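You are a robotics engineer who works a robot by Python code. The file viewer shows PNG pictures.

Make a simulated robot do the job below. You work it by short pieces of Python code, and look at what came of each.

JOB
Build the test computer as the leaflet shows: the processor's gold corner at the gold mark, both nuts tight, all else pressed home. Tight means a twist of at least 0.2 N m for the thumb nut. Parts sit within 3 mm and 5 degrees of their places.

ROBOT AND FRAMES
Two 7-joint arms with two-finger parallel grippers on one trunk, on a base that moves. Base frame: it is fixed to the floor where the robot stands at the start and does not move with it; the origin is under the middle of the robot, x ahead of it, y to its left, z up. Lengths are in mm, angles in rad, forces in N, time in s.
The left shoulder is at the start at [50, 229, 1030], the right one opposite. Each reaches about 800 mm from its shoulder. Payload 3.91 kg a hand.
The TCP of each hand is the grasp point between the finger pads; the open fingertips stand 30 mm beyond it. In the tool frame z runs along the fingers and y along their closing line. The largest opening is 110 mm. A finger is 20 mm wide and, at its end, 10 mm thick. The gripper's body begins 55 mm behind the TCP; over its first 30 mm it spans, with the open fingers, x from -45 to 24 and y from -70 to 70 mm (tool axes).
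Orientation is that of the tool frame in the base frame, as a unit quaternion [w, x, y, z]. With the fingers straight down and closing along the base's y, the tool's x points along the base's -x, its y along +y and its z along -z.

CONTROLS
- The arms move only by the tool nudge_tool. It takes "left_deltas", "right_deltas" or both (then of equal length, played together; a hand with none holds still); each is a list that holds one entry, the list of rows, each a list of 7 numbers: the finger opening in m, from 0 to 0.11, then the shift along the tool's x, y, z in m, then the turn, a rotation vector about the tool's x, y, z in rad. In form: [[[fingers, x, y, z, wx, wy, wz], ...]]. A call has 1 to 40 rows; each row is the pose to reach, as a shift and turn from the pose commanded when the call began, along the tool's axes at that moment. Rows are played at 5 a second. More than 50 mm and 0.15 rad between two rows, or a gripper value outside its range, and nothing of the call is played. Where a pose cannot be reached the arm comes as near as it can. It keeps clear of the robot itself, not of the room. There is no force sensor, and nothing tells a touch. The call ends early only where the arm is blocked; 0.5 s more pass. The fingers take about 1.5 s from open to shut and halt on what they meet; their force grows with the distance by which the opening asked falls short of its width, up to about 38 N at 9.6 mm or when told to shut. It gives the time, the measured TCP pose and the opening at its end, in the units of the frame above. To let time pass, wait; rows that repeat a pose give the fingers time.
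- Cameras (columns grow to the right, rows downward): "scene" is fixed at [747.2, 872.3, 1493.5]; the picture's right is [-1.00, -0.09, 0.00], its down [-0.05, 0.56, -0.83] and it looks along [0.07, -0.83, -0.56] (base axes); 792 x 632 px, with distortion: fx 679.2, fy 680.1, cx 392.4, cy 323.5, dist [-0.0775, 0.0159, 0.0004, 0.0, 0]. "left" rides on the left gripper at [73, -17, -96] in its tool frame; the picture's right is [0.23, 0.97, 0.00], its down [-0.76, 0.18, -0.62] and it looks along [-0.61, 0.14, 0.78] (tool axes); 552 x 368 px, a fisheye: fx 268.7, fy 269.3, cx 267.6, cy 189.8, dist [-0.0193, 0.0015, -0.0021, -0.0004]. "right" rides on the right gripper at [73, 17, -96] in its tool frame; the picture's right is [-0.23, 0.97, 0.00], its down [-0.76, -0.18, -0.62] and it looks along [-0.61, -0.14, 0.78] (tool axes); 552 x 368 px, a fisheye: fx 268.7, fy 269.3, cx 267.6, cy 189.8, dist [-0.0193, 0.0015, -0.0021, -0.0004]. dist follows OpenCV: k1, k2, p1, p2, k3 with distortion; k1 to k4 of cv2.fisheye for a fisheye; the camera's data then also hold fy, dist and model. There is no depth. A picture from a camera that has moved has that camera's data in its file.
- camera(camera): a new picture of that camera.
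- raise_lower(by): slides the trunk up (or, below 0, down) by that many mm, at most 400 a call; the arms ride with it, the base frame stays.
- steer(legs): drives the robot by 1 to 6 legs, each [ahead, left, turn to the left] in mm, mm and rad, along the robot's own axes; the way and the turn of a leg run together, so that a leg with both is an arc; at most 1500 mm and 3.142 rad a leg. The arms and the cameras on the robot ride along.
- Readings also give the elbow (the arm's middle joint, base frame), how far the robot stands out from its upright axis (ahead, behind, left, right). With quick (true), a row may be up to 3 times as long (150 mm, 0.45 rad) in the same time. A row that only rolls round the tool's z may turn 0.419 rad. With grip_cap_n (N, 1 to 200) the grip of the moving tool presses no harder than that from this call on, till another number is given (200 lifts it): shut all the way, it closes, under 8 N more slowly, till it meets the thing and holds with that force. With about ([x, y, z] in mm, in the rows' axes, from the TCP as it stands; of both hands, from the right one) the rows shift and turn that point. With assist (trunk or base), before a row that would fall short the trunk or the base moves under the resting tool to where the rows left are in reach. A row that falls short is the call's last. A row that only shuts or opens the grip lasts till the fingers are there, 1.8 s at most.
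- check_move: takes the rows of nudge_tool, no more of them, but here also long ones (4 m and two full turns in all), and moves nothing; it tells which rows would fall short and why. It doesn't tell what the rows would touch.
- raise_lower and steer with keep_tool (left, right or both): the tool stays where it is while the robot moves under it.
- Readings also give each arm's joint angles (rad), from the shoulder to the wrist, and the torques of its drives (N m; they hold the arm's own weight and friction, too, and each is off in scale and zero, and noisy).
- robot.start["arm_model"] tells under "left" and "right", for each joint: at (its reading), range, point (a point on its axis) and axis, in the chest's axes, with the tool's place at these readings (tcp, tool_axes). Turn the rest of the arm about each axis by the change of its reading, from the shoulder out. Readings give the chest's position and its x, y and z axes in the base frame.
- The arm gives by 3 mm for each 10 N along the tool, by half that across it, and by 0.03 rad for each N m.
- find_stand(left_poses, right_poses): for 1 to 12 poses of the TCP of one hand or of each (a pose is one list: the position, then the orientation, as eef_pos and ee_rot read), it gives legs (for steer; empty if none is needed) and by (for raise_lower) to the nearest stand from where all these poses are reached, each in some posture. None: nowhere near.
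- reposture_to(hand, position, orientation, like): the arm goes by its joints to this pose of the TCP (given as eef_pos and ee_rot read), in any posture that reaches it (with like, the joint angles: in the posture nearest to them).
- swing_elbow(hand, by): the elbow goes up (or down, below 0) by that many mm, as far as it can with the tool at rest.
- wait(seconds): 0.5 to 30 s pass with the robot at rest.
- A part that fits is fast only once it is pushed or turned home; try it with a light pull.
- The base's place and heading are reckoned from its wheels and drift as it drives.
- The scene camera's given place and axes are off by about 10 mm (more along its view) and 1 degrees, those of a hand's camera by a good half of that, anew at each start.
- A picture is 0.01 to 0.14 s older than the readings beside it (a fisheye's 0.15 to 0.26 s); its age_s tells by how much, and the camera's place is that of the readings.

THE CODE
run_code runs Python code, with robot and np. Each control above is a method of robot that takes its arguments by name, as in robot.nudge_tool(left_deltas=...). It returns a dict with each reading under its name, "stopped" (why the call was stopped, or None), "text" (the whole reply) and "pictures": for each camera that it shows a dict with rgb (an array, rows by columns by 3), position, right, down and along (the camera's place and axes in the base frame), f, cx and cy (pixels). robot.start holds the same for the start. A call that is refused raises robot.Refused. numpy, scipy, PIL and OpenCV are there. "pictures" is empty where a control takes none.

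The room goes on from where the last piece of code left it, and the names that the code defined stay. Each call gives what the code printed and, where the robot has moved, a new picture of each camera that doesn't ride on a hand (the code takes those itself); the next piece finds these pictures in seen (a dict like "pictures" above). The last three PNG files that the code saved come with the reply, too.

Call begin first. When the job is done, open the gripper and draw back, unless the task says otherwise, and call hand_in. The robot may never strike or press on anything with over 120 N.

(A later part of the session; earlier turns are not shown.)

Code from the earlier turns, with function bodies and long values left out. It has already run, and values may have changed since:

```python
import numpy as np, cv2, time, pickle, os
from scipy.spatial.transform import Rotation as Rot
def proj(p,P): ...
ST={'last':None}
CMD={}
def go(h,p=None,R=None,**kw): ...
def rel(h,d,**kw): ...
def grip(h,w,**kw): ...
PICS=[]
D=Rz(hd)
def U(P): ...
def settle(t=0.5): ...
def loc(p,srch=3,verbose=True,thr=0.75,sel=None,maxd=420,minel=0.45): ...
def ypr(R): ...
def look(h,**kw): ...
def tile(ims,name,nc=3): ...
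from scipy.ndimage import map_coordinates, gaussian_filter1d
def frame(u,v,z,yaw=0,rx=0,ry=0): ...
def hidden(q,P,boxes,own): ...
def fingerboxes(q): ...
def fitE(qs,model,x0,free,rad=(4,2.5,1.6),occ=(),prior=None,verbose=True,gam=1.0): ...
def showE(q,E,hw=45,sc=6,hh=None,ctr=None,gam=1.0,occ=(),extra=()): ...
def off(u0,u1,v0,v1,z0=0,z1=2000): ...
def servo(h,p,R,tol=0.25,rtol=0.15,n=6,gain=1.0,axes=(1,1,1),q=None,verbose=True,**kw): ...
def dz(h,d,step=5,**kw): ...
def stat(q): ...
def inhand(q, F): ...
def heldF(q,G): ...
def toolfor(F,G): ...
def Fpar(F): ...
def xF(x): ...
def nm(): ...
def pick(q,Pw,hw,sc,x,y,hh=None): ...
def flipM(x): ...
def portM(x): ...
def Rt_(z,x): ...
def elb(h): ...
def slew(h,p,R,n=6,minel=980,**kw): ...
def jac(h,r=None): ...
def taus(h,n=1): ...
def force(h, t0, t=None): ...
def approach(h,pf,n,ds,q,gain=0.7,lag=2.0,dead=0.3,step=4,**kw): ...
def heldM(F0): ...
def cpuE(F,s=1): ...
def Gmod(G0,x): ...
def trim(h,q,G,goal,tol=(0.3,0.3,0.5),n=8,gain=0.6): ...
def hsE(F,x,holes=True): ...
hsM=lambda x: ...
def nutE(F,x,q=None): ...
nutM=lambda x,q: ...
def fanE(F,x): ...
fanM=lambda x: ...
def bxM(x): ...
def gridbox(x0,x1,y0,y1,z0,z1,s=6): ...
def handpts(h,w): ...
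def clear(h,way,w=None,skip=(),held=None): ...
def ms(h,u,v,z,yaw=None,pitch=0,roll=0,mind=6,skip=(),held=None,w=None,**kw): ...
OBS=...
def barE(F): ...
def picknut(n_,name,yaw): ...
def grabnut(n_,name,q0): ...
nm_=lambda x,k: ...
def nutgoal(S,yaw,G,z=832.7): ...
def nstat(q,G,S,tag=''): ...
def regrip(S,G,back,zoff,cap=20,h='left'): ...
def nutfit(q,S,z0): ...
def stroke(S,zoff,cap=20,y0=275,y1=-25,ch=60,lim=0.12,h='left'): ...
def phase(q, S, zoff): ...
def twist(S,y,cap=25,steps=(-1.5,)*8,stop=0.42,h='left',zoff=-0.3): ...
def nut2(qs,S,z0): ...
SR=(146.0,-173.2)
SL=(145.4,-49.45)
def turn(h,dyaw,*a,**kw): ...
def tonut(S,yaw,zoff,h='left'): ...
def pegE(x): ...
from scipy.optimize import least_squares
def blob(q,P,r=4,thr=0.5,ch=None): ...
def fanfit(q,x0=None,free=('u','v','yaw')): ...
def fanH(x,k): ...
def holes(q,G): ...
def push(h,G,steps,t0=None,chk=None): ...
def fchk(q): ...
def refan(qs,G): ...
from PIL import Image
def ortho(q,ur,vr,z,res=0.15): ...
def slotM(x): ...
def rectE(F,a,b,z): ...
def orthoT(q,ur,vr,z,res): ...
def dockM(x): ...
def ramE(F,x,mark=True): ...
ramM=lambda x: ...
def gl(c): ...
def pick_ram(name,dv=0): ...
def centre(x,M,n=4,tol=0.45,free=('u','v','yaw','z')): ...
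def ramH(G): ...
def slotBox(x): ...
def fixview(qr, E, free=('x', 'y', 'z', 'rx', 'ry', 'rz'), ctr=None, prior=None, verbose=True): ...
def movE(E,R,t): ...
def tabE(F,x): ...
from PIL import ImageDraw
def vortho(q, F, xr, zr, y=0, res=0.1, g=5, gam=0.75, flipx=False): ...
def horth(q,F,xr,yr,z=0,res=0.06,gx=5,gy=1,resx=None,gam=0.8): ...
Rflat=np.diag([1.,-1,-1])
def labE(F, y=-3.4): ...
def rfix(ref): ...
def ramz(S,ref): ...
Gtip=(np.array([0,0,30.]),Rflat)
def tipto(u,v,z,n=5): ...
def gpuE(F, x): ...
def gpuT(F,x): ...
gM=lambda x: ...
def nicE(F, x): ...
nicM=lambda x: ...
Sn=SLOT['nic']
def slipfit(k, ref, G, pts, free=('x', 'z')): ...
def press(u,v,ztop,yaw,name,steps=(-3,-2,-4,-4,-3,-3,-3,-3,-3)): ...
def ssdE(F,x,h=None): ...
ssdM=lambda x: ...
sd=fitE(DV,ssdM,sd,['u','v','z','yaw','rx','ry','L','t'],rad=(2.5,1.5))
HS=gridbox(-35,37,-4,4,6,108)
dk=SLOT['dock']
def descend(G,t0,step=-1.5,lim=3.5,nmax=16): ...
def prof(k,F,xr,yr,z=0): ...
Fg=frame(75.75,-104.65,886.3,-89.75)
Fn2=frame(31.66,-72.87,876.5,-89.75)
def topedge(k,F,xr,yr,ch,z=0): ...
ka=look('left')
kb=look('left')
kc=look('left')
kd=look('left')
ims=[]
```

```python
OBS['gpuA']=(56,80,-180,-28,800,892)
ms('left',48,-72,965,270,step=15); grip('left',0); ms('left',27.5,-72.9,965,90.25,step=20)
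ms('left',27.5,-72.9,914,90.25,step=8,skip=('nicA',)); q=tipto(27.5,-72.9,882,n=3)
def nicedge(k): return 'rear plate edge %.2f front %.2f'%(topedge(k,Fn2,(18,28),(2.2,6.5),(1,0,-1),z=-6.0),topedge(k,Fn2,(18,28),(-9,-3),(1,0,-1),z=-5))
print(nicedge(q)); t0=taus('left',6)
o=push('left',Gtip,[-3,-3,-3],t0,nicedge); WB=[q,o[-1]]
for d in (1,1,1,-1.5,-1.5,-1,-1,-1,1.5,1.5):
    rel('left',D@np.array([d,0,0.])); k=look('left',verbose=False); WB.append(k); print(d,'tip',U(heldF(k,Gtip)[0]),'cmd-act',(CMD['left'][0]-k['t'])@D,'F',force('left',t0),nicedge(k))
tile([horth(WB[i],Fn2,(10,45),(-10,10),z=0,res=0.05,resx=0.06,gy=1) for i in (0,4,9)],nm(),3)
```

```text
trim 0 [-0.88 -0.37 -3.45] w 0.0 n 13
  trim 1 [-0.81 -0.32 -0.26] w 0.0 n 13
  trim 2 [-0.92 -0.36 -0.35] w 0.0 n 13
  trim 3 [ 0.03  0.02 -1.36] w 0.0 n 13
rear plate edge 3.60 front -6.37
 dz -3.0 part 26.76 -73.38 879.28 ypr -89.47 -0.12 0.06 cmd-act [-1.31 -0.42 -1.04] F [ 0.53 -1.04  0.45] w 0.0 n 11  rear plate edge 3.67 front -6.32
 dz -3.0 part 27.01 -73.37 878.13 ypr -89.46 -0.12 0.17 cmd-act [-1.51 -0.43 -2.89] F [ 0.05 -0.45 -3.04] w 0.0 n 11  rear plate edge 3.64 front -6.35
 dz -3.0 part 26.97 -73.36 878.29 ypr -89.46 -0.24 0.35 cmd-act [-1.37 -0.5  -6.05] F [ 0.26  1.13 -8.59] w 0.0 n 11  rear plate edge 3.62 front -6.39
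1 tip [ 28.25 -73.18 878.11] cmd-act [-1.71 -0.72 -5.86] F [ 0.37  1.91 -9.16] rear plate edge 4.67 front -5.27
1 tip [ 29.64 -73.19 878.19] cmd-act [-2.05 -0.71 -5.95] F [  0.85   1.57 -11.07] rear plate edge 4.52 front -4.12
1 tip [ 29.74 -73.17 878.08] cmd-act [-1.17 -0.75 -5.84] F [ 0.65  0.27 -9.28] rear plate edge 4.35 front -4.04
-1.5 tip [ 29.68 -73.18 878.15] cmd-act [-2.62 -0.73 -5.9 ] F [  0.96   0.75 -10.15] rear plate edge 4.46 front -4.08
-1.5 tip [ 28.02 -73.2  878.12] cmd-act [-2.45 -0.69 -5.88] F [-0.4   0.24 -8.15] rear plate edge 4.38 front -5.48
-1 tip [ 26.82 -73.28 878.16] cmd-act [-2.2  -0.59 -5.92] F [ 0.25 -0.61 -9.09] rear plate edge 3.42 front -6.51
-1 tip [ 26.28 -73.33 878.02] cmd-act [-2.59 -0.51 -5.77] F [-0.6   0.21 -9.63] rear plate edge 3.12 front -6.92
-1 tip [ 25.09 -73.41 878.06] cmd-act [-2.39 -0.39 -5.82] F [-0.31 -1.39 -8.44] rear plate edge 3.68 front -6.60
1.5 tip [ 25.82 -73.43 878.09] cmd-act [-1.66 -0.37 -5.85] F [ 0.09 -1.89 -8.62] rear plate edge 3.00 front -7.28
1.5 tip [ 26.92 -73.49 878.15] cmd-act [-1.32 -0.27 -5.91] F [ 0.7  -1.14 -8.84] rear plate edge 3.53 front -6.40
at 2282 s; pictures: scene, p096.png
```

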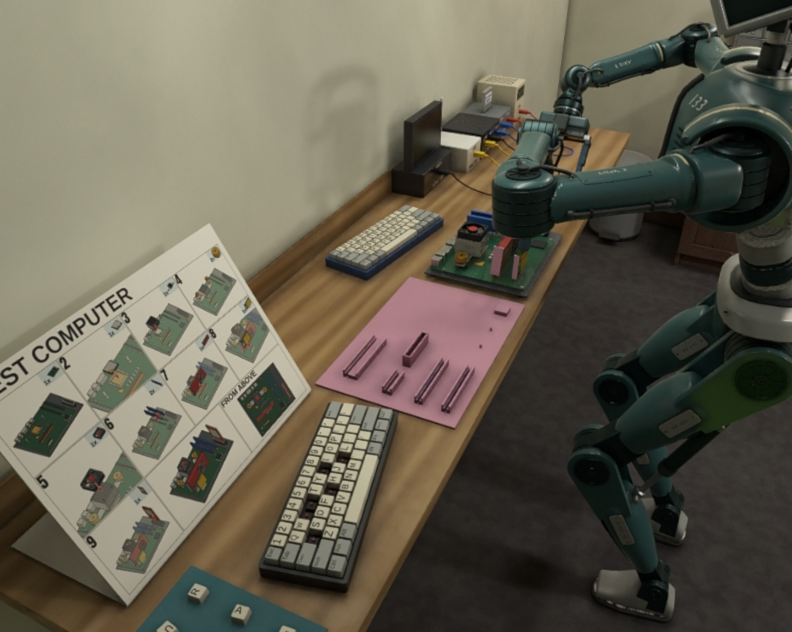

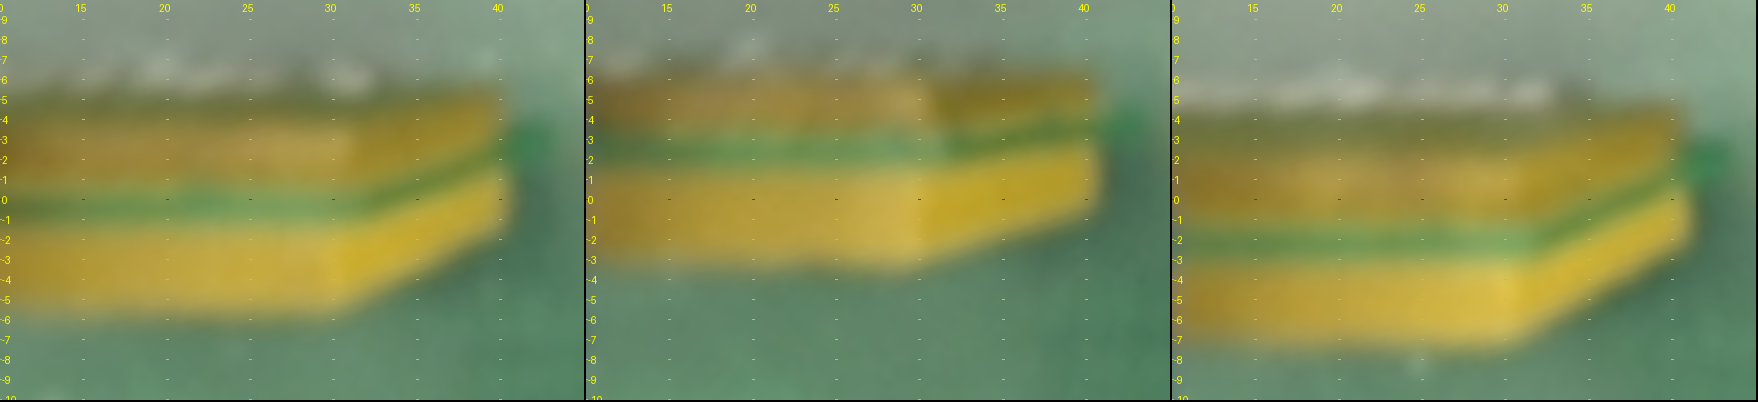

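```python
dz('left',10,step=3); k=look('left',verbose=False); print(nicedge(k)); dz('left',45,step=10)
def fanpos(i):
    k=loc(PICS[i],verbose=False); F0=frame(144.8,-110.1,864.65,0,-0.55,0)
    P=np.array([F0[0]+F0[1]@np.array([s*20,t*20,15]) for s in (-1,1) for t in (-1,1)])
    ok=~hidden(k,P,fingerboxes(k),None); P=P[ok]
    rr=max(3,int(round(5*120/np.linalg.norm(np.array(k['position'])-P[0]))))
    c=np.array([blob(k,p,r=rr,thr=0.6)[0] for p in P])
    r=least_squares(lambda d:(proj(k,P+D@np.array([d[0],d[1],0]))-c).ravel(),np.zeros(2))
    print(i,'tcp',U(k['t']),'w',k['w'],'fan %.2f %.2f'%(144.8+r.x[0],-110.1+r.x[1]),'res %.2f'%np.abs(r.fun).mean(),len(P))
for i in (540,551,552,556,562,563,565,566,568,569,570,571,572,573,574,575,576,603,604):
    if PICS[i]['cam']=='left':
        try: fanpos(i)
        except Exception as e: print(i,e)
```

```text
rear plate edge 3.70 front -6.45
540 tcp [ 144.91 -109.48  896.87] w 48.9 fan 144.79 -110.11 res 0.09 4
551 tcp [ 144.96 -109.49  896.92] w 48.9 fan 144.83 -110.09 res 0.07 4
552 tcp [ 144.41 -108.82  900.29] w 48.9 fan 143.84 -107.54 res 0.90 4
556 tcp [ 144.42 -109.13  896.78] w 48.9 fan 144.30 -109.82 res 0.09 4
562 tcp [ 144.46 -108.96  897.53] w 48.9 fan 144.22 -109.25 res 0.16 4
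563 tcp [ 144.48 -108.99  896.95] w 48.9 fan 144.33 -109.61 res 0.05 4
565 tcp [ 144.49 -109.05  896.91] w 48.9 fan 144.34 -109.67 res 0.06 4
566 tcp [ 145.21 -109.06  942.05] w 61.9 fan 144.30 -109.76 res 0.08 4
568 tcp [ 145.15 -109.52  913.02] w 61.9 fan 144.33 -109.75 res 0.07 4
569 tcp [ 145.16 -109.45  913.18] w 61.9 fan 144.30 -109.72 res 0.08 4
570 tcp [ 145.19 -109.44  912.16] w 61.9 fan 144.35 -109.73 res 0.10 4
571 tcp [ 144.69 -108.63  912.17] w 61.9 fan 144.33 -109.74 res 0.08 4
572 tcp [ 144.9  -109.33  913.15] w 61.9 fan 144.26 -109.69 res 0.08 4
573 tcp [ 144.31 -108.57  895.18] w 61.9 fan 144.31 -109.75 res 0.08 4
574 tcp [ 144.74 -109.02  895.3 ] w 49.0 fan 144.78 -110.14 res 0.05 4
575 tcp [ 144.77 -108.98  895.31] w 49.0 fan 144.79 -110.10 res 0.03 4
576 tcp [ 144.86 -109.07  895.38] w 49.0 fan 144.87 -110.14 res 0.04 4
603 tcp [ 144.74 -109.    895.28] w 49.0 fan 144.77 -110.13 res 0.05 4
604 tcp [ 144.42 -110.21  940.45] w 61.9 fan 144.76 -110.18 res 0.03 4
at 2285 s; pictures: scene
```

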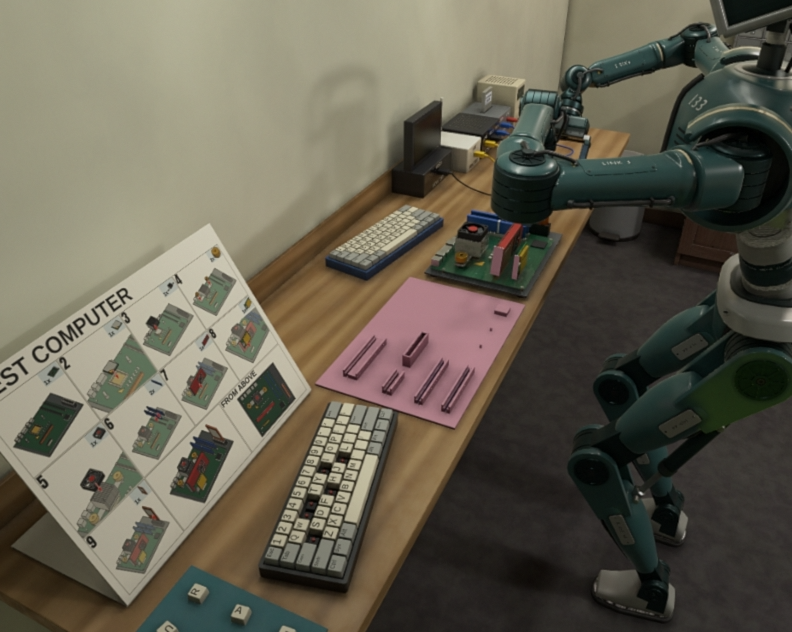

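```python
ms('left',60,-30,985,270,step=20); grip('left',110)
ms('right',70,-440,990,-272,10,step=15)
ms('right',70,-420,1000,-179.75,0,step=20); grip('right',26,grip_cap_n=200)
ms('right',64.6,-278.5,1000,-179.75,step=20)
ms('right',64.6,-278.5,952,-179.75,step=10,skip=('ssdA',))
q=look('right'); sdk=dict(sd,u=64.6,v=-278.5,z=913.8,yaw=0.25,L=35,h=70)
f=fitE([q],ssdM,sdk,['u','v','yaw','z'],rad=(3,2,1.5)); print(inhand(q,xF(f))[0])
tile([showE(q,ssdM(f),hw=130,sc=3.5)],nm(),1)
```

```text
loc right 977 n 25 e 0.18 uvz [  62.7  -277.61  951.92] ypr [-179.44    0.01    0.18] vs read [ 0.   -0.15  0.46]
fit n 63 med 0.10 u=64.22(0.74) v=-278.57(0.18) yaw=0.38(0.17) z=914.29(1.14)
[ 1.53  0.85 37.63]
at 2303 s; pictures: scene, p097.png
```

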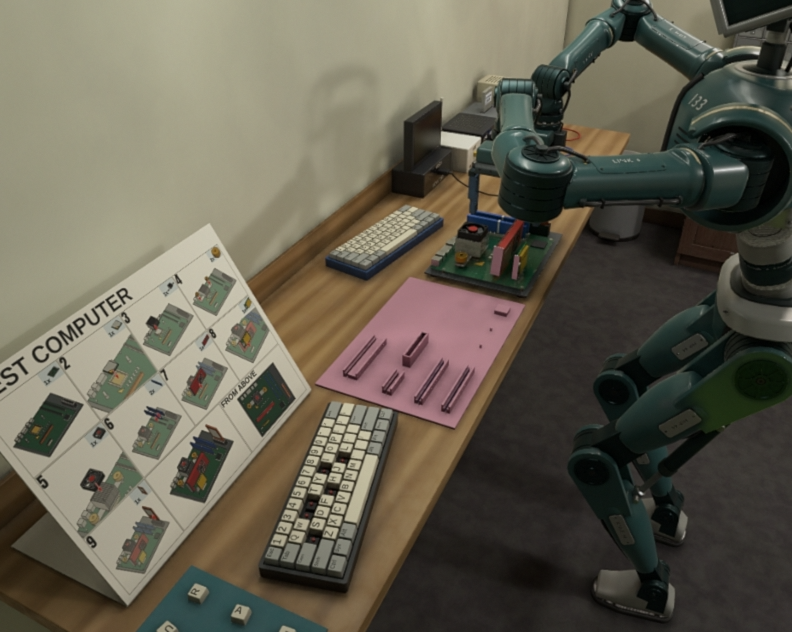

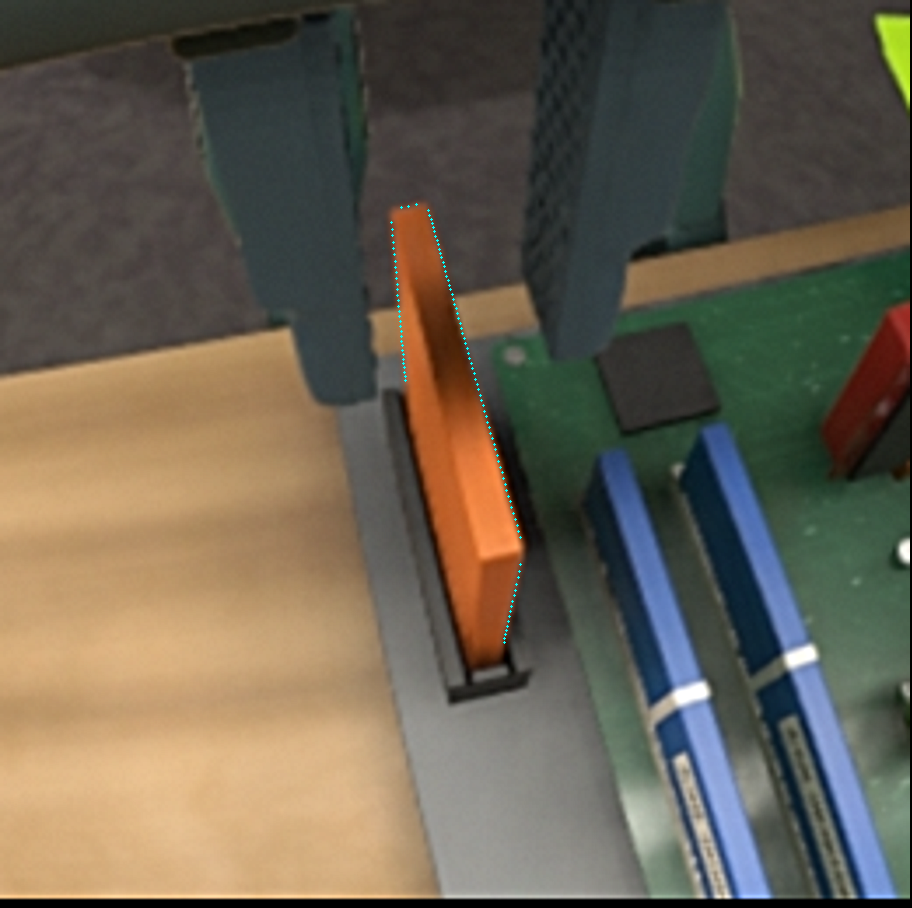

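```python
rel('right',D@np.array([1.5,-0.7,0])); dz('right',921-952)
for it in range(4):
    q=look('right',verbose=False); e=np.array([64.57,-278.5])-U(q['t'])[:2]; print(e,ypr(q['Rt']),q['n'])
    if abs(e[1])<0.45 and abs(e[0])<1: break
    rel('right',D@np.array([0.7*e[0],0.7*e[1],0]))
t0r=taus('right',6)
grip('right',0,grip_cap_n=12); settle(1.0); grip('right',0,grip_cap_n=200); q=look('right'); qseat=q; print(q['w'],force('right',t0r))
Fsd=frame(64.57,-278.47,813.8,0.25); Gbr=inhand(q,Fsd); print(Gbr[0],Gbr[1].round(3))
z0=U(q['t'])[2]; r0=U(np.array(q['tcp']))[2]; freed=False
for i in range(12):
    dz('right',1.0); k=look('right',verbose=False); Fz=force('right',t0r); a=U(k['t'])[2]-z0; b=U(np.array(k['tcp']))[2]-r0
    print(i,'rise vs board %.2f'%a,'rise by readings %.2f'%b,'F',Fz,'cmd-act',(CMD['right'][0]-k['t'])@D,'w',k['w'],'n',k['n'])
    if a>2: freed=True; break
    if b-a>1.5 or Fz[2]>18: break
if not freed: dz('right',-(i+1.0))
print(freed)
```

```text
[0.78 0.95] [-179.41   -0.02    0.17] 22
[ 0.32 -0.61] [-179.47   -0.02    0.17] 21
[ 0.27 -0.26] [-179.47   -0.02    0.23] 22
loc right 981 n 20 e 0.15 uvz [  64.61 -278.45  921.8 ] ypr [-179.51   -0.02    0.06] vs read [-0.36 -0.74 -0.09]
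6.2 [-0.33 -0.52  0.09]
[ -0.07  -0.09 108.  ] [[ 1.  0.  0.]
 [ 0. -1.  0.]
 [ 0. -0. -1.]]
0 rise vs board -0.00 rise by readings 0.00 F [ 0.15 -0.32  0.33] cmd-act [ 2.27 -0.53  0.2 ] w 6.2 n 20
1 rise vs board 0.00 rise by readings 0.00 F [ 0.4  -0.17  4.44] cmd-act [ 2.25 -0.53  1.2 ] w 6.2 n 20
2 rise vs board -0.00 rise by readings 0.00 F [ 0.28 -0.57  5.13] cmd-act [ 2.24 -0.54  2.2 ] w 6.2 n 20
3 rise vs board 3.12 rise by readings 2.20 F [-0.08  1.08 -0.3 ] cmd-act [ 2.37 -1.34  0.08] w 6.2 n 20
True
at 2318 s; pictures: scene
```

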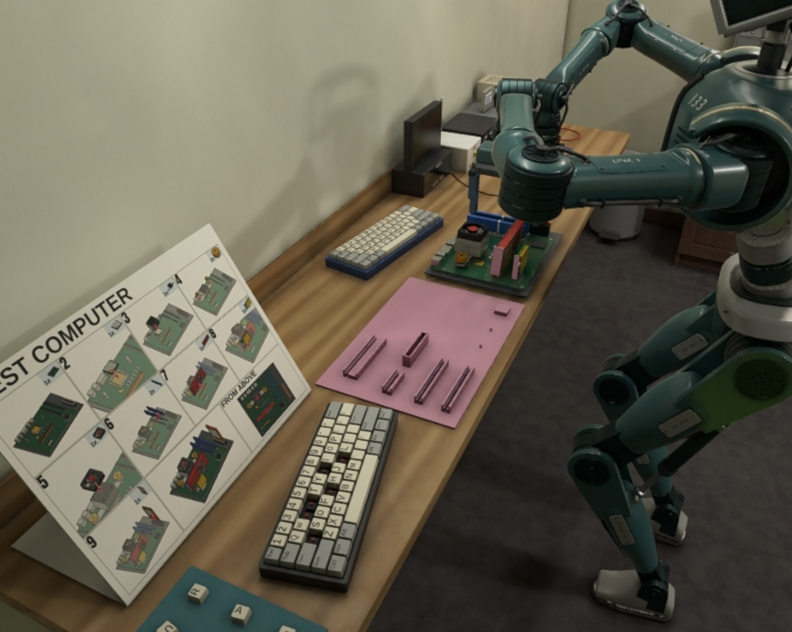

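```python
dz('right',22,step=4); dz('right',40,step=10)
OBS.pop('ssdA')
ms('right',70,-420,990,-179.75,step=15,held=HS)
assert 5.5<ST['last']['right_gripper_width']<7.5
grip('left',15,grip_cap_n=200)
ms('left',30.5,-72.5,965,90.25,step=20)
ms('left',30.5,-72.5,915,90.25,step=10,skip=('nicA',))
def centre_on(u,v,z,tol=(0.4,0.8,1.2),n=5):
    for it in range(n):
        q=look('left',verbose=False); e=np.array([u,v,z])-U(q['t']); print(' ',e,ypr(q['Rt']),q['n'])
        if (np.abs(e)<tol).all(): break
        rel('left',D@(0.7*e*(np.abs(e)>0.5*np.array(tol))))
    return q
q=centre_on(30.35,-72.6,915)
dz('left',-30,step=4); q=centre_on(30.35,-72.6,885)
t0=taus('left',6)
grip('left',0,grip_cap_n=12); settle(1.0); grip('left',0,grip_cap_n=200); q=look('left'); print(q['w'],force('left',t0))
Gt=inhand(q,frame(Sn['u'],Sn['v'],823.3,-89.75)); Gt=(np.array([Gt[0][0],-1.12,Gt[0][2]]),Rot.from_rotvec([0,np.radians(ypr(q['Rt'])[1]),0]).as_matrix()@Rflat); print(Gt[0])
o=push('left',Gt,[1,1,1,1,1,1,1,1.5,1.5,1.5,2,3],t0)
```

```text
[-1.05 -0.   -0.88] [90.38 -0.09 -0.12] 12
  [-0.11  0.51 -1.03] [90.39 -0.11 -0.11] 12
  [1.05 0.06 0.6 ] [90.36 -0.05 -0.08] 10
  [0.96 0.02 0.47] [90.36 -0.05 -0.09] 10
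  [-0.15 -1.02 -0.56] [90.4  -0.11 -0.09] 10
  [-0.53 -0.08  0.49] [90.4  -0.13 -0.08] 10
  [-0.54 -0.07 -0.43] [90.36 -0.15 -0.11] 11
loc left 993 n 10 e 0.15 uvz [ 30.56 -72.52 885.5 ] ypr [90.36 -0.15  0.01] vs read [0.17 0.21 0.14]
8.4 [-0.26 -0.53  1.13]
[ 0.19 -1.12 62.2 ]
 dz +1.0 part 31.64 -72.89 823.31 ypr -89.64 0.00 -0.01 cmd-act [-0.1  -0.67  0.3 ] F [-0.07  0.4   0.8 ] w 8.4 n 11  
 dz +1.0 part 31.61 -72.85 823.26 ypr -89.65 -0.00 -0.03 cmd-act [-0.09 -0.71  1.36] F [0.15 0.   5.63] w 8.4 n 11  
 dz +1.0 part 31.59 -72.88 823.42 ypr -89.63 -0.01 -0.08 cmd-act [-0.12 -0.69  2.19] F [0.72 1.07 8.2 ] w 8.4 n 11  
 dz +1.0 part 31.64 -72.81 824.92 ypr -89.63 -0.07 -0.10 cmd-act [-0.2  -0.83  1.69] F [ 1.03 -0.35  7.91] w 8.4 n 11  
 dz +1.0 part 31.64 -72.79 824.88 ypr -89.64 -0.06 -0.10 cmd-act [-0.2  -0.85  2.73] F [0.72 0.28 8.29] w 8.4 n 11  
 dz +1.0 part 31.64 -72.76 826.17 ypr -89.64 0.03 -0.13 cmd-act [-0.23 -0.77  2.44] F [0.55 0.33 8.12] w 8.4 n 10  
 dz +1.0 part 31.46 -73.14 829.87 ypr -89.65 0.26 0.47 cmd-act [ 0.6  -0.14 -0.25] F [-3.28  1.11 -0.91] w 8.4 n 11  
 dz +1.5 part 32.38 -72.96 832.34 ypr -89.64 0.47 0.11 cmd-act [-0.71 -0.1  -1.22] F [-0.62  0.52  0.32] w 8.4 n 11  
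 dz +1.5 part 31.86 -72.34 834.33 ypr -89.66 0.44 0.10 cmd-act [-0.2  -0.75 -1.72] F [0.8  0.68 0.44] w 8.4 n 11  
 dz +1.5 part 32.33 -71.99 835.22 ypr -89.63 0.45 0.09 cmd-act [-0.69 -1.08 -1.11] F [ 0.5  -0.52  0.47] w 8.4 n 11  
 dz +2.0 part 32.27 -72.19 837.13 ypr -89.61 0.45 0.10 cmd-act [-0.61 -0.88 -1.02] F [ 0.34 -0.23  0.88] w 8.4 n 11  
 dz +3.0 part 31.49 -72.53 840.34 ypr -89.62 0.41 0.08 cmd-act [ 0.15 -0.59 -1.23] F [ 0.89 -0.68  0.16] w 8.4 n 11
at 2360 s; pictures: scene
```

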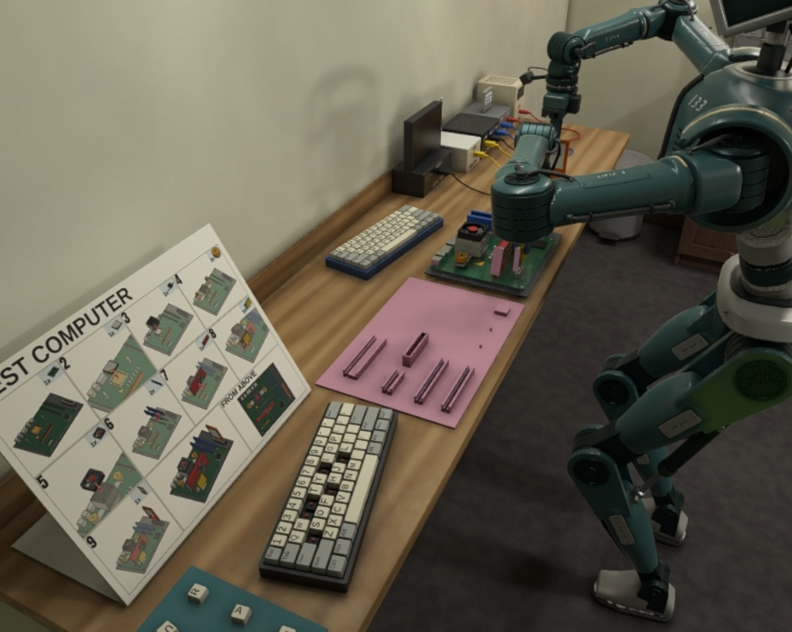

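```python
def seat(S,Gt,ztop=833.5):
    Ft=frame(S['u'],S['v'],823.3,-89.75); pT,RT=toolfor(Ft,Gt)
    q=servo('left',pT+[0,0,13],RT,tol=0.6,rtol=0.25,gain=0.8,n=2,verbose=False)
    q=trim('left',q,Gt,(S['u'],S['v'],ztop),tol=(0.4,0.4,1.5),n=5); print(Fpar(heldF(q,Gt)))
    pT=Ft[0]-q['Rt']@Gt[0]; t0=taus('left',6)
    approach('left',pT,np.array([0,0,1.]),[8.5,7.5,6.5,5.5],q,lag=2.2,dead=0.45,gain=0.5)
    o=descend(Gt,t0,step=-1.5,lim=11.5,nmax=16)
    return o,t0
o,t0=seat(Sn,Gt)
```

```text
trim 0 [-0.48 -0.15 -2.76] w 8.4 n 11
  trim 1 [ 0.4   0.22 -1.38] w 8.4 n 11
{'u': np.float64(31.26039642369203), 'v': np.float64(-73.0879807784625), 'z': np.float64(834.8822015477559), 'yaw': np.float64(-90.1157030554689), 'ry': np.float64(-0.25044884649410737), 'rx': np.float64(-0.20649529474762093)}
  d 8.5 at 8.41 lag -0.09 lat [-0.35 -0.29  0.  ] F [ 0.2 -0.8 -0. ] w 8.4 n 11 e 0.16 ypr [89.92 -0.39  0.21]
  d 7.5 at 7.43 lag -0.07 lat [-0.05 -0.97  0.  ] F [ 0.6 -0.8 -0.6] w 8.4 n 11 e 0.21 ypr [89.88 -0.41  0.25]
  d 6.5 at 6.94 lag 0.44 lat [-0.15 -1.13  0.  ] F [-0.1  0.8 -1.6] w 8.4 n 11 e 0.20 ypr [89.88 -0.4   0.19]
  d 5.5 at 6.11 lag 0.61 lat [-0.27 -0.36  0.  ] F [-1.6  2.4 -1.8] w 8.4 n 11 e 0.14 ypr [89.87 -0.46  0.05]
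 dz -1.5 part 31.47 -73.00 829.01 ypr -90.00 -0.17 0.03 cmd-act [ 0.36  0.5  -3.48] F [-1.56  1.61 -4.02] w 8.4 n 11  
 dz -1.5 part 31.47 -72.75 828.35 ypr -90.01 -0.20 0.09 cmd-act [ 0.42  0.22 -4.32] F [-1.19  2.49 -6.01] w 8.4 n 11  
 dz -1.5 part 31.51 -72.70 827.34 ypr -89.99 -0.02 -0.07 cmd-act [ 0.22  0.36 -4.81] F [-0.76 -0.97 -8.41] w 8.4 n 11  
 dz -1.5 part 31.52 -72.59 826.41 ypr -90.08 -0.19 -0.09 cmd-act [ 0.19  0.06 -5.38] F [  0.65   2.19 -10.4 ] w 8.4 n 11  
 dz -1.5 part 31.51 -72.55 824.09 ypr -89.99 -0.01 -0.16 cmd-act [ 0.12  0.22 -4.57] F [-0.31 -0.23 -7.72] w 8.4 n 11  
 dz -1.5 part 31.47 -72.51 823.29 ypr -89.98 0.01 -0.12 cmd-act [ 0.19  0.21 -5.26] F [-0.22 -0.01 -8.8 ] w 8.4 n 11  
 dz -1.5 part 31.50 -72.51 823.19 ypr -89.93 0.10 -0.18 cmd-act [ 0.1   0.31 -6.66] F [  1.56  -3.49 -13.33] w 8.4 n 11  
 dz -1.5 part 31.54 -72.50 823.15 ypr -90.03 0.15 -0.09 cmd-act [ 0.16  0.35 -8.12] F [  0.04  -0.6  -15.24] w 8.4 n 11  
 dz -1.5 part 31.53 -72.55 823.19 ypr -89.95 0.18 0.14 cmd-act [ 0.42  0.43 -9.66] F [  0.3   -2.46 -19.03] w 8.4 n 11  
 dz -1.5 part 31.54 -72.59 822.90 ypr -90.02 -0.02 0.17 cmd-act [  0.44   0.26 -10.87] F [ -0.55  -0.04 -22.81] w 8.4 n 11  
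 dz -1.5 part 31.56 -72.63 822.59 ypr -90.04 -0.03 0.18 cmd-act [  0.44   0.28 -12.06] F [  0.61  -0.29 -23.36] w 8.4 n 11
at 2380 s; pictures: scene
```

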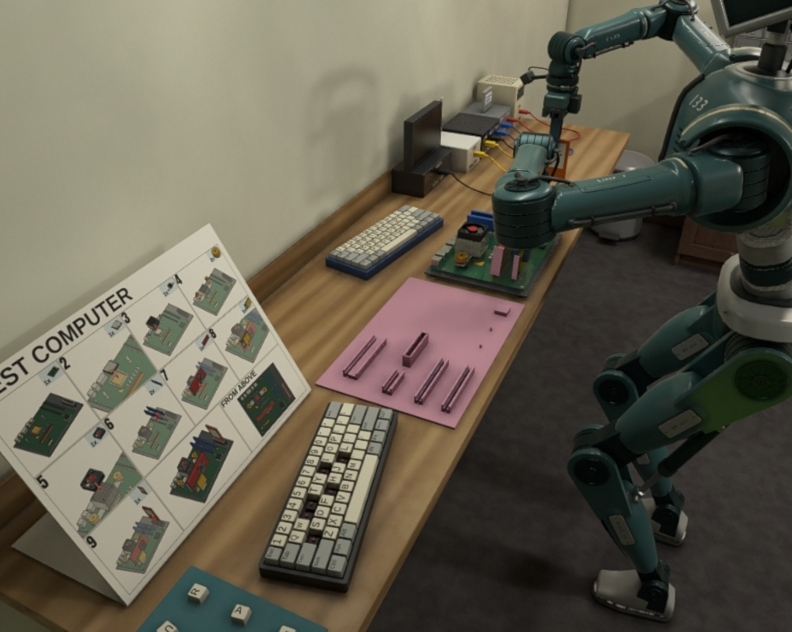

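```python
lagz=((CMD['left'][0]-o[-1]['t'])@D)[2]; dz('left',-lagz-3.0)
grip('left',15); dz('left',38,step=6); grip('left',0)
ms('left',27.0,-72.9,914,90.25,step=6,skip=('nicA',)); q=tipto(27.5,-72.9,882,n=3)
print(nicedge(q)); t0=taus('left',6)
o=push('left',Gtip,[-3,-3,-3],t0,nicedge)
e0=topedge(o[-1],Fn2,(18,28),(-9,-3),(1,0,-1),z=-5); tot=0
for d in (0.7,0.7,0.7,0.7):
    rel('left',D@np.array([d,0,0.])); tot+=d; k=look('left',verbose=False); print(d,'tip',U(heldF(k,Gtip)[0]),'cmd-act',(CMD['left'][0]-k['t'])@D,'F',force('left',t0),nicedge(k))
    if abs(topedge(k,Fn2,(18,28),(-9,-3),(1,0,-1),z=-5)-e0)>0.7: break
```

```text
trim 0 [ 0.59 -0.26 -1.56] w 0.1 n 12
  trim 1 [ 0.58 -0.26 -0.53] w 0.1 n 12
rear plate edge 3.87 front -6.13
 dz -3.0 part 26.04 -73.06 879.97 ypr -90.05 0.46 0.14 cmd-act [ 1.5   0.4  -0.21] F [ 0.06 -0.08 -0.64] w 0.1 n 11  rear plate edge 3.84 front -6.17
 dz -3.0 part 26.20 -73.12 878.22 ypr -90.05 0.48 0.11 cmd-act [ 1.33  0.47 -1.46] F [-0.36 -0.39 -1.18] w 0.1 n 11  rear plate edge 3.97 front -6.09
 dz -3.0 part 26.91 -73.26 878.14 ypr -90.08 0.27 0.27 cmd-act [ 0.7   0.5  -4.39] F [  0.9    1.21 -10.09] w 0.1 n 11  rear plate edge 4.45 front -5.46
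0.7 tip [ 27.89 -73.33 878.15] cmd-act [ 0.38  0.64 -4.4 ] F [ 0.81  0.01 -9.29] rear plate edge 5.17 front -4.63
at 2394 s; pictures: scene
```

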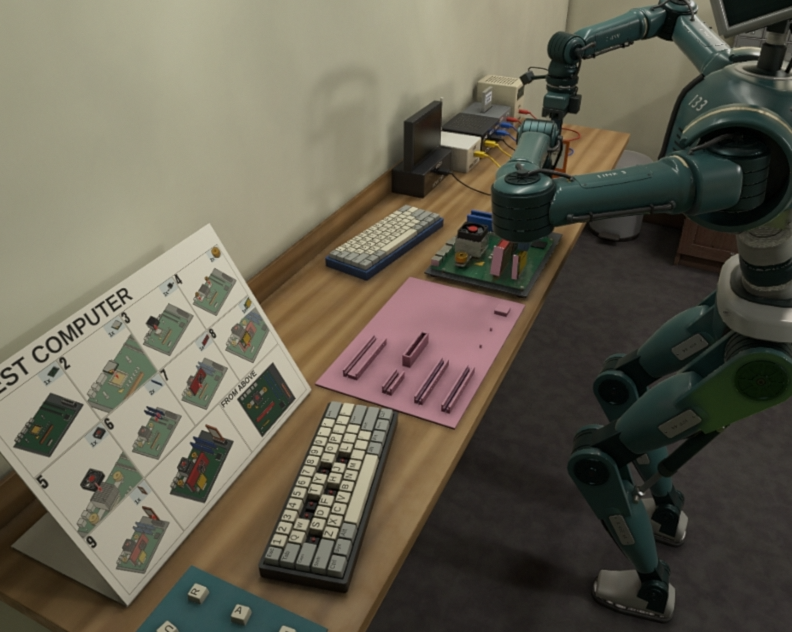

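```python
def upright(meas,goal,tol=0.35,n=8):
    for i in range(n):
        k=look('left',verbose=False); e=goal-meas(k); print('  lean err %.2f'%e,'tip',U(heldF(k,Gtip)[0]))
        if abs(e)<tol: break
        rel('left',D@np.array([np.clip(0.8*e,-1.5,1.5),0,0.]))
    return k
nmeas=lambda k: topedge(k,Fn2,(18,28),(-9.5,-2.5),(1,0,-1),z=-5)
upright(nmeas,-6.2)
dz('left',9,step=2); k=look('left',verbose=False); print('nic after',nmeas(k)); dz('left',45,step=10)
gmeas=lambda k: topedge(k,Fg,(30,62),(-21,-10),(1,-1,0))
ms('left',72.5,-104.65,960,90.25,step=15); ms('left',72.5,-104.65,924,90.25,step=8,skip=('gpuA',)); q=tipto(72.5,-104.65,892,n=2)
print('gpu',gmeas(q)+14.55); t0=taus('left',6)
o=push('left',Gtip,[-3,-3,-3],t0,lambda k:'%.2f'%(gmeas(k)+14.55))
upright(gmeas,-14.55)
dz('left',9,step=2); k=look('left',verbose=False); print('gpu after',gmeas(k)+14.55); dz('left',25,step=10)
for i in range(3):
    settle(10); k=look('left',verbose=False); print('gpu lean',gmeas(k)+14.55)
```

```text
lean err -1.66 tip [ 27.98 -73.35 878.22]
  lean err -1.37 tip [ 27.69 -73.34 878.23]
  lean err -0.56 tip [ 26.67 -73.34 878.02]
  lean err 0.22 tip [ 25.78 -73.47 877.99]
nic after -6.371937520967466
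  trim 0 [ 0.07 -1.75 -1.68] w 0.1 n 28
  trim 1 [-0.03  0.49 -0.61] w 0.1 n 28
gpu -3.1736557236850373
 dz -3.0 part 73.42 -104.53 889.95 ypr -89.57 0.10 0.20 cmd-act [-0.81 -1.46 -0.3 ] F [-0.77  0.37  0.69] w 0.1 n 29  -3.17
 dz -3.0 part 73.14 -104.85 888.39 ypr -89.58 0.13 0.31 cmd-act [-0.48 -1.12 -1.74] F [ 0.56 -0.63 -4.13] w 0.1 n 25  -3.00
 dz -3.0 part 72.44 -105.00 888.41 ypr -89.56 0.08 0.54 cmd-act [ 0.34 -1.   -4.75] F [ -0.47  -2.08 -10.93] w 0.1 n 26  -3.60
  lean err 3.09 tip [  72.99 -104.91  888.29]
  lean err 2.45 tip [  73.7  -104.93  888.24]
  lean err 1.13 tip [  75.22 -104.82  888.11]
  lean err 0.71 tip [  75.73 -104.93  888.26]
  lean err 0.49 tip [  75.96 -104.9   888.13]
  lean err 0.44 tip [  76.01 -104.89  888.1 ]
  lean err -0.31 tip [  76.84 -104.84  888.12]
gpu after -1.2150491475847804
gpu lean -1.3104876079736627
gpu lean -1.3199348087476555
gpu lean -1.3312103029177873
at 2453 s; pictures: scene
```

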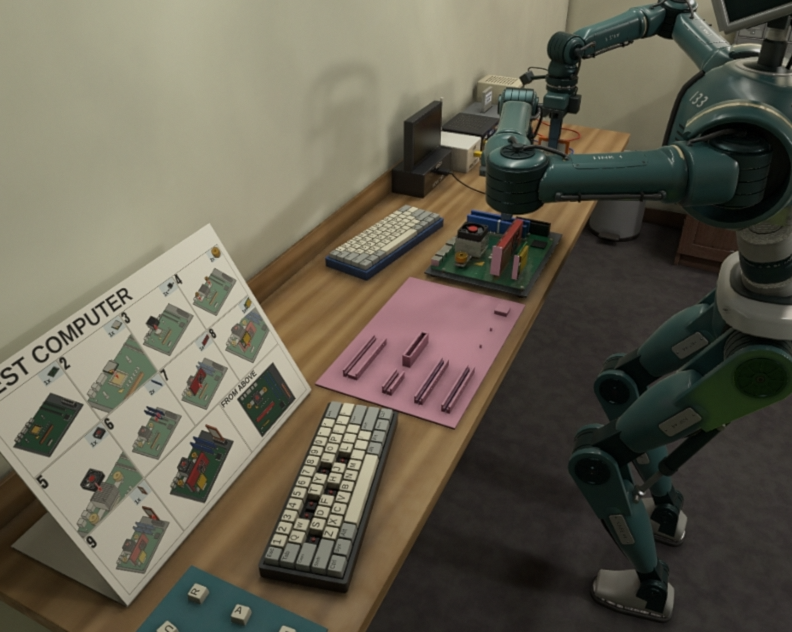

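```python
ms('left',72,-104,985,90.25,step=15); ms('left',60,-10,990,270,step=20); grip('left',110)
ms('right',64.6,-278.5,990,-179.75,step=15,held=HS)
Gbr=(Gbr[0],Rot.from_rotvec([0,np.radians(ypr(qseat['Rt'])[1]),0]).as_matrix()@Rflat)
pT,RT=toolfor(Fsd,Gbr)
go('right',pT+[0,0,36],RT,step=6)
q=servo('right',pT+[0,0,33],RT,tol=0.6,rtol=0.3,gain=0.8,n=3); print(Fpar(heldF(q,Gbr)))
q=trim('right',q,Gbr,(64.57,-278.47,842),tol=(0.5,0.5,1.5),n=5); print(Fpar(heldF(q,Gbr)))
F=heldF(q,Gbr); Ftop=(F[0]+F[1]@np.array([0,0,100.]),F[1])
tile([showE(q,ssdE(Ftop,dict(sd,full=1,L=35),100)+dockM(dk),hw=110,sc=4)],nm(),1)
```

```text
servo 0 n 24 e 0.19 err [-0.07 -1.21  0.26] rot [ 0.13 -0.01  0.17]
  servo 1 n 24 e 0.23 err [-0.57 -0.14 -0.3 ] rot [0.07 0.04 0.18]
{'u': np.float64(65.21014517737432), 'v': np.float64(-278.4588698769722), 'z': np.float64(847.1028799437281), 'yaw': np.float64(0.06981283806304713), 'ry': np.float64(-0.038044037466016735), 'rx': np.float64(-0.06766205860464844)}
  trim 0 [-0.64 -0.01 -5.1 ] w 6.2 n 24
  trim 1 [ 0.37  0.66 -2.52] w 6.2 n 21
  trim 2 [-0.05 -0.92 -0.84] w 6.2 n 22
  trim 3 [-0.57  0.13 -0.75] w 6.2 n 24
  trim 4 [ 0.32  0.51 -0.6 ] w 6.2 n 22
  trim 5 [ 0.33  0.54 -0.73] w 6.2 n 22
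{'u': np.float64(64.23743472829919), 'v': np.float64(-279.006865083612), 'z': np.float64(842.7292076096672), 'yaw': np.float64(0.0552130214685196), 'ry': np.float64(0.015276536393495181), 'rx': np.float64(-0.11568804456774508)}
at 2475 s; pictures: scene, p098.png
```

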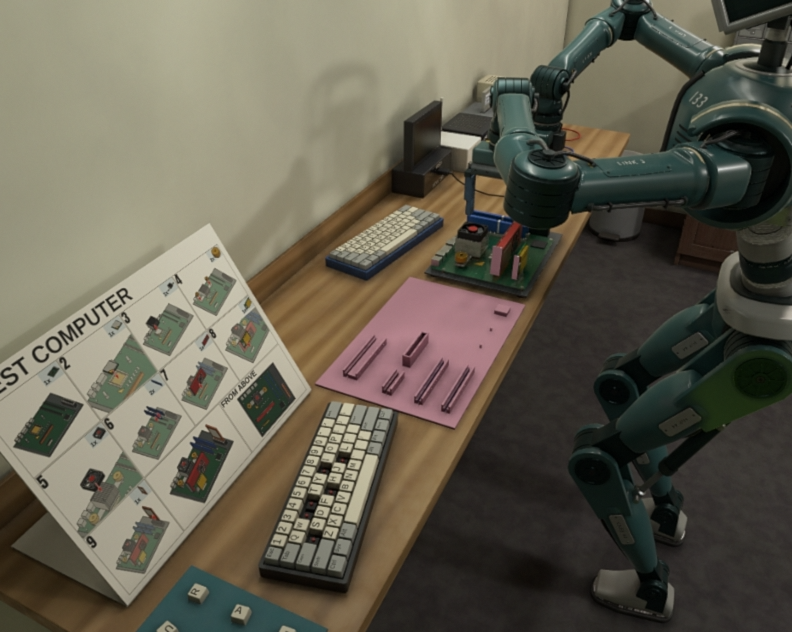

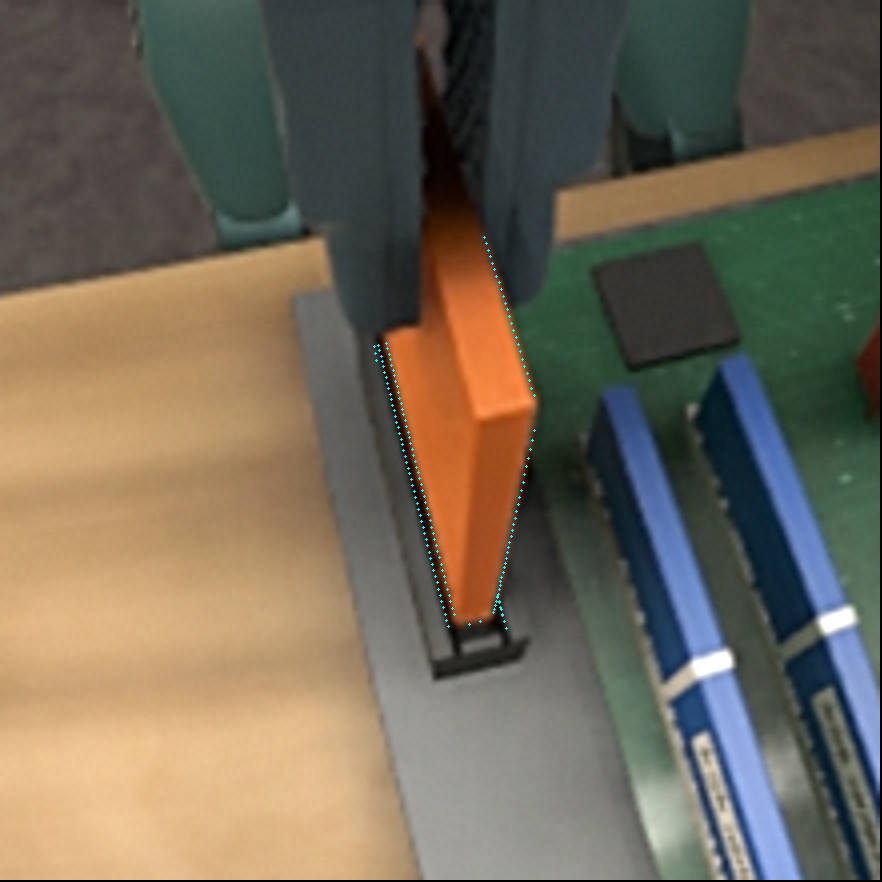

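```python
pT=Fsd[0]-q['Rt']@Gbr[0]; t0r=taus('right',6)
approach('right',pT,np.array([0,0,1.]),[26,24,22,19,16,13,10,7,5],q,lag=2.2,dead=0.45,gain=0.5)
q=look('right',verbose=False)
q=trim('right',q,Gbr,(64.57,-278.47,817.5),tol=(0.35,0.35,1.3),n=5)
out=[]
for i in range(14):
    out+=push('right',Gbr,[-1.5],t0r)
    if ((CMD['right'][0]-out[-1]['t'])@D)[2]<-8.5: break
```

```text
d 26.0 at 26.37 lag 0.37 lat [-0.59 -0.57  0.  ] F [-0.1  0.2  0.1] w 6.2 n 24 e 0.16 ypr [-179.95   -0.07    0.1 ]
  d 24.0 at 24.36 lag 0.36 lat [ 0.35 -0.14  0.  ] F [ 0.1 -0.5  0.3] w 6.2 n 22 e 0.15 ypr [-179.96   -0.02    0.1 ]
  d 22.0 at 21.90 lag -0.10 lat [0.   0.91 0.  ] F [-0.  -0.2  0.1] w 6.2 n 22 e 0.14 ypr [-179.93   -0.03    0.09]
  d 19.0 at 19.42 lag 0.42 lat [ 0.72 -0.45  0.  ] F [ 0.1 -0.5  0.1] w 6.2 n 23 e 0.15 ypr [-179.93   -0.03    0.1 ]
  d 16.0 at 16.65 lag 0.65 lat [ 0.16 -0.39  0.  ] F [-0.3 -0.6  0.4] w 6.2 n 23 e 0.19 ypr [-179.93   -0.04    0.1 ]
  d 13.0 at 13.19 lag 0.19 lat [ 0.17 -0.4   0.  ] F [-0.4 -0.   0.8] w 6.2 n 21 e 0.14 ypr [-179.93   -0.03    0.07]
  d 10.0 at 9.87 lag -0.13 lat [ 0.05 -0.36  0.  ] F [-0.3 -0.4  1. ] w 6.2 n 22 e 0.16 ypr [-179.92   -0.02    0.1 ]
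  d 7.0 at 6.68 lag -0.32 lat [-0.   -0.37  0.  ] F [-0.2 -0.4  0.5] w 6.2 n 20 e 0.16 ypr [-179.95   -0.04    0.08]
  d 5.0 at 4.16 lag -0.84 lat [ 0.21 -0.15  0.  ] F [0.  0.5 0.1] w 6.2 n 23 e 0.20 ypr [-179.84    0.14   -0.17]
  trim 0 [ 0.31 -0.34 -1.1 ] w 6.2 n 21
 dz -1.5 part 65.07 -278.05 817.48 ypr 0.21 0.23 0.12 cmd-act [-1.37 -0.7   2.02] F [-0.35  0.82 -0.35] w 6.2 n 20  
 dz -1.5 part 64.67 -277.90 816.30 ypr 0.16 0.15 0.02 cmd-act [-0.82 -1.02  1.71] F [-0.83  2.05 -0.66] w 6.2 n 22  
 dz -1.5 part 64.56 -278.41 813.69 ypr 0.20 0.09 0.16 cmd-act [-0.59 -0.24  2.81] F [0.73 1.59 0.99] w 6.2 n 23  
 dz -1.5 part 64.56 -278.44 813.76 ypr 0.20 0.08 0.09 cmd-act [-0.57 -0.35  1.24] F [ 1.1   3.22 -2.09] w 6.2 n 21  
 dz -1.5 part 64.56 -278.46 813.77 ypr 0.20 0.09 0.16 cmd-act [-0.6  -0.21 -0.27] F [ 1.84  2.2  -4.22] w 6.2 n 24  
 dz -1.5 part 64.57 -278.42 813.73 ypr 0.19 0.07 0.09 cmd-act [-0.57 -0.38 -1.73] F [ 2.15  4.33 -8.01] w 6.2 n 23  
 dz -1.5 part 64.57 -278.40 813.67 ypr 0.19 0.07 0.09 cmd-act [-0.57 -0.41 -3.17] F [  2.78   5.63 -11.47] w 6.2 n 21  
 dz -1.5 part 64.58 -278.47 813.78 ypr 0.18 0.08 0.08 cmd-act [-0.59 -0.34 -4.78] F [  3.08   5.77 -13.67] w 6.2 n 23  
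 dz -1.5 part 64.58 -278.39 813.66 ypr 0.20 0.09 0.17 cmd-act [-0.61 -0.26 -6.15] F [  3.85   4.85 -15.27] w 6.2 n 22  
 dz -1.5 part 64.64 -278.34 813.63 ypr 0.19 0.07 0.16 cmd-act [-0.64 -0.32 -7.63] F [  4.13   5.41 -18.79] w 6.2 n 23  
 dz -1.5 part 65.03 -278.36 813.21 ypr 0.18 -0.05 0.02 cmd-act [-0.81 -0.56 -8.71] F [  3.53   7.26 -19.52] w 6.2 n 23
at 2497 s; pictures: scene
```

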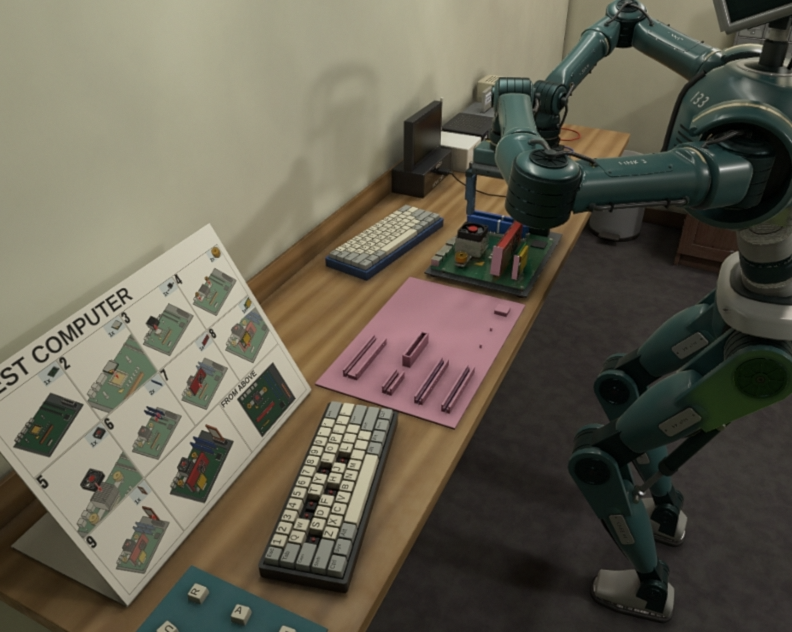

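```python
lagz=((CMD['right'][0]-out[-1]['t'])@D)[2]; dz('right',-lagz-1.0)
grip('right',24); dz('right',40,step=8); q=look('right')
f=fitE([q],ssdM,sdk,['u','v','yaw'],rad=(3,2,1.5))
OBS['ssdA']=(28,101,-283,-274,800,916)
dz('right',40,step=12); ms('right',70,-430,1005,-179.75,step=20); grip('right',110)
grip('left',110); EV=[]
for (u,v,z,yaw) in [(140,-60,945,270),(146,-111,950,180),(146,-150,945,90),(146,-60,945,90),(70,-104,965,90)]:
    ms('left',u,v,z,yaw,step=20); k=look('left'); EV.append(k)
    print('   phases R',np.round(phase(k,SR,0.8),2),'L',np.round(phase(k,SL,-0.35),2))
print(nut2(EV,SR,833.4)); print(nut2(EV,SL,832.3))
print('gpu lean',gmeas(EV[-1])+14.55)
for k in EV[:4]: fanpos(k['id'])
tile([Image.fromarray(k['rgb'][::-1,::-1]).resize((828,552),Image.LANCZOS) for k in (EV[0],EV[1],EV[2],EV[4])],nm(),2)
```

```text
loc right 1080 n 24 e 0.20 uvz [  65.75 -277.76  958.2 ] ypr [-179.79    0.02   -0.1 ] vs read [-0.43 -0.45  0.52]
fit n 59 med 0.10 u=64.27(0.34) v=-278.67(0.07) yaw=0.36(0.14)
loc left 1081 n 37 e 0.18 uvz [139.95 -61.04 945.95] ypr [-90.12  -0.22   0.12] vs read [-0.67 -0.27 -0.1 ]
   phases R [1.96 0.03] L [9.73 0.13]
loc left 1082 n 23 e 0.25 uvz [ 145.43 -110.72  950.51] ypr [179.82   0.24   0.3 ] vs read [ 0.26 -0.29  0.82]
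   phases R [0.44 0.1 ] L [11.31  0.07]
loc left 1083 n 60 e 0.12 uvz [ 145.85 -149.11  946.51] ypr [89.67  0.03  0.28] vs read [-0.3  -0.55 -0.19]
   phases R [2.22 0.02] L [11.24  0.04]
loc left 1084 n 23 e 0.14 uvz [145.68 -58.56 946.08] ypr [90.18  0.21 -0.12] vs read [-0.09  0.04 -0.19]
code79:7: RuntimeWarning: invalid value encountered in divide
  g=np.linalg.norm(gaussian_filter1d(a,2,axis=1,order=1,mode='nearest'),axis=2)**3; r=(g*rs).sum(1)/g.sum(1)
code79:8: RuntimeWarning: invalid value encountered in divide
  ok=~hidden(q,P.reshape(len(th),len(rs),3)[:,-1],fingerboxes(q),None); w=np.minimum(g.max(1)/np.median(g.max(1)),1)*ok
Traceback (most recent call last):
  File "code182", line 9, in <module>
    print('   phases R',np.round(phase(k,SR,0.8),2),'L',np.round(phase(k,SL,-0.35),2))
                                 ~~~~~^^^^^^^^^^
  File "code79", line 10, in phase
    c=np.linalg.lstsq(A*w[:,None],r*w,rcond=None)[0]
      ~~~~~~~~~~~~~~~^^^^^^^^^^^^^^^^^^^^^^^^^^^^
numpy.linalg.LinAlgError: SVD did not converge in Linear Least Squares
at 2519 s; pictures: scene
```

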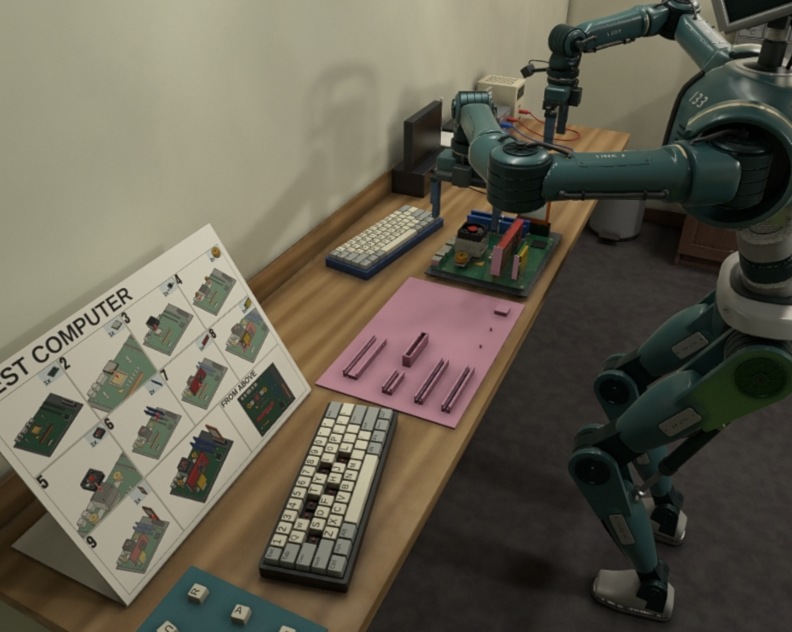

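```python
import inspect
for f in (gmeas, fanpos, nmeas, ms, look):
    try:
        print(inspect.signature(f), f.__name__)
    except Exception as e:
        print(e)
ms('left',70,-104,965,90)
k=look('left')
print(k if not isinstance(k,dict) else 'dict')
try:
    g=gmeas(k); print('gmeas',g, g+14.55)
except Exception as e:
    print('err',e)
```

```text
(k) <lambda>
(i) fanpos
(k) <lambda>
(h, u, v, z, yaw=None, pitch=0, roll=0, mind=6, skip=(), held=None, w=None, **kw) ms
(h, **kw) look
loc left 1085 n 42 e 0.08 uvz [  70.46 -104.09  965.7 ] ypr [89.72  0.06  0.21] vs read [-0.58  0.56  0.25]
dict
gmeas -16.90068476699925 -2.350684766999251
at 2522 s; pictures: scene
```

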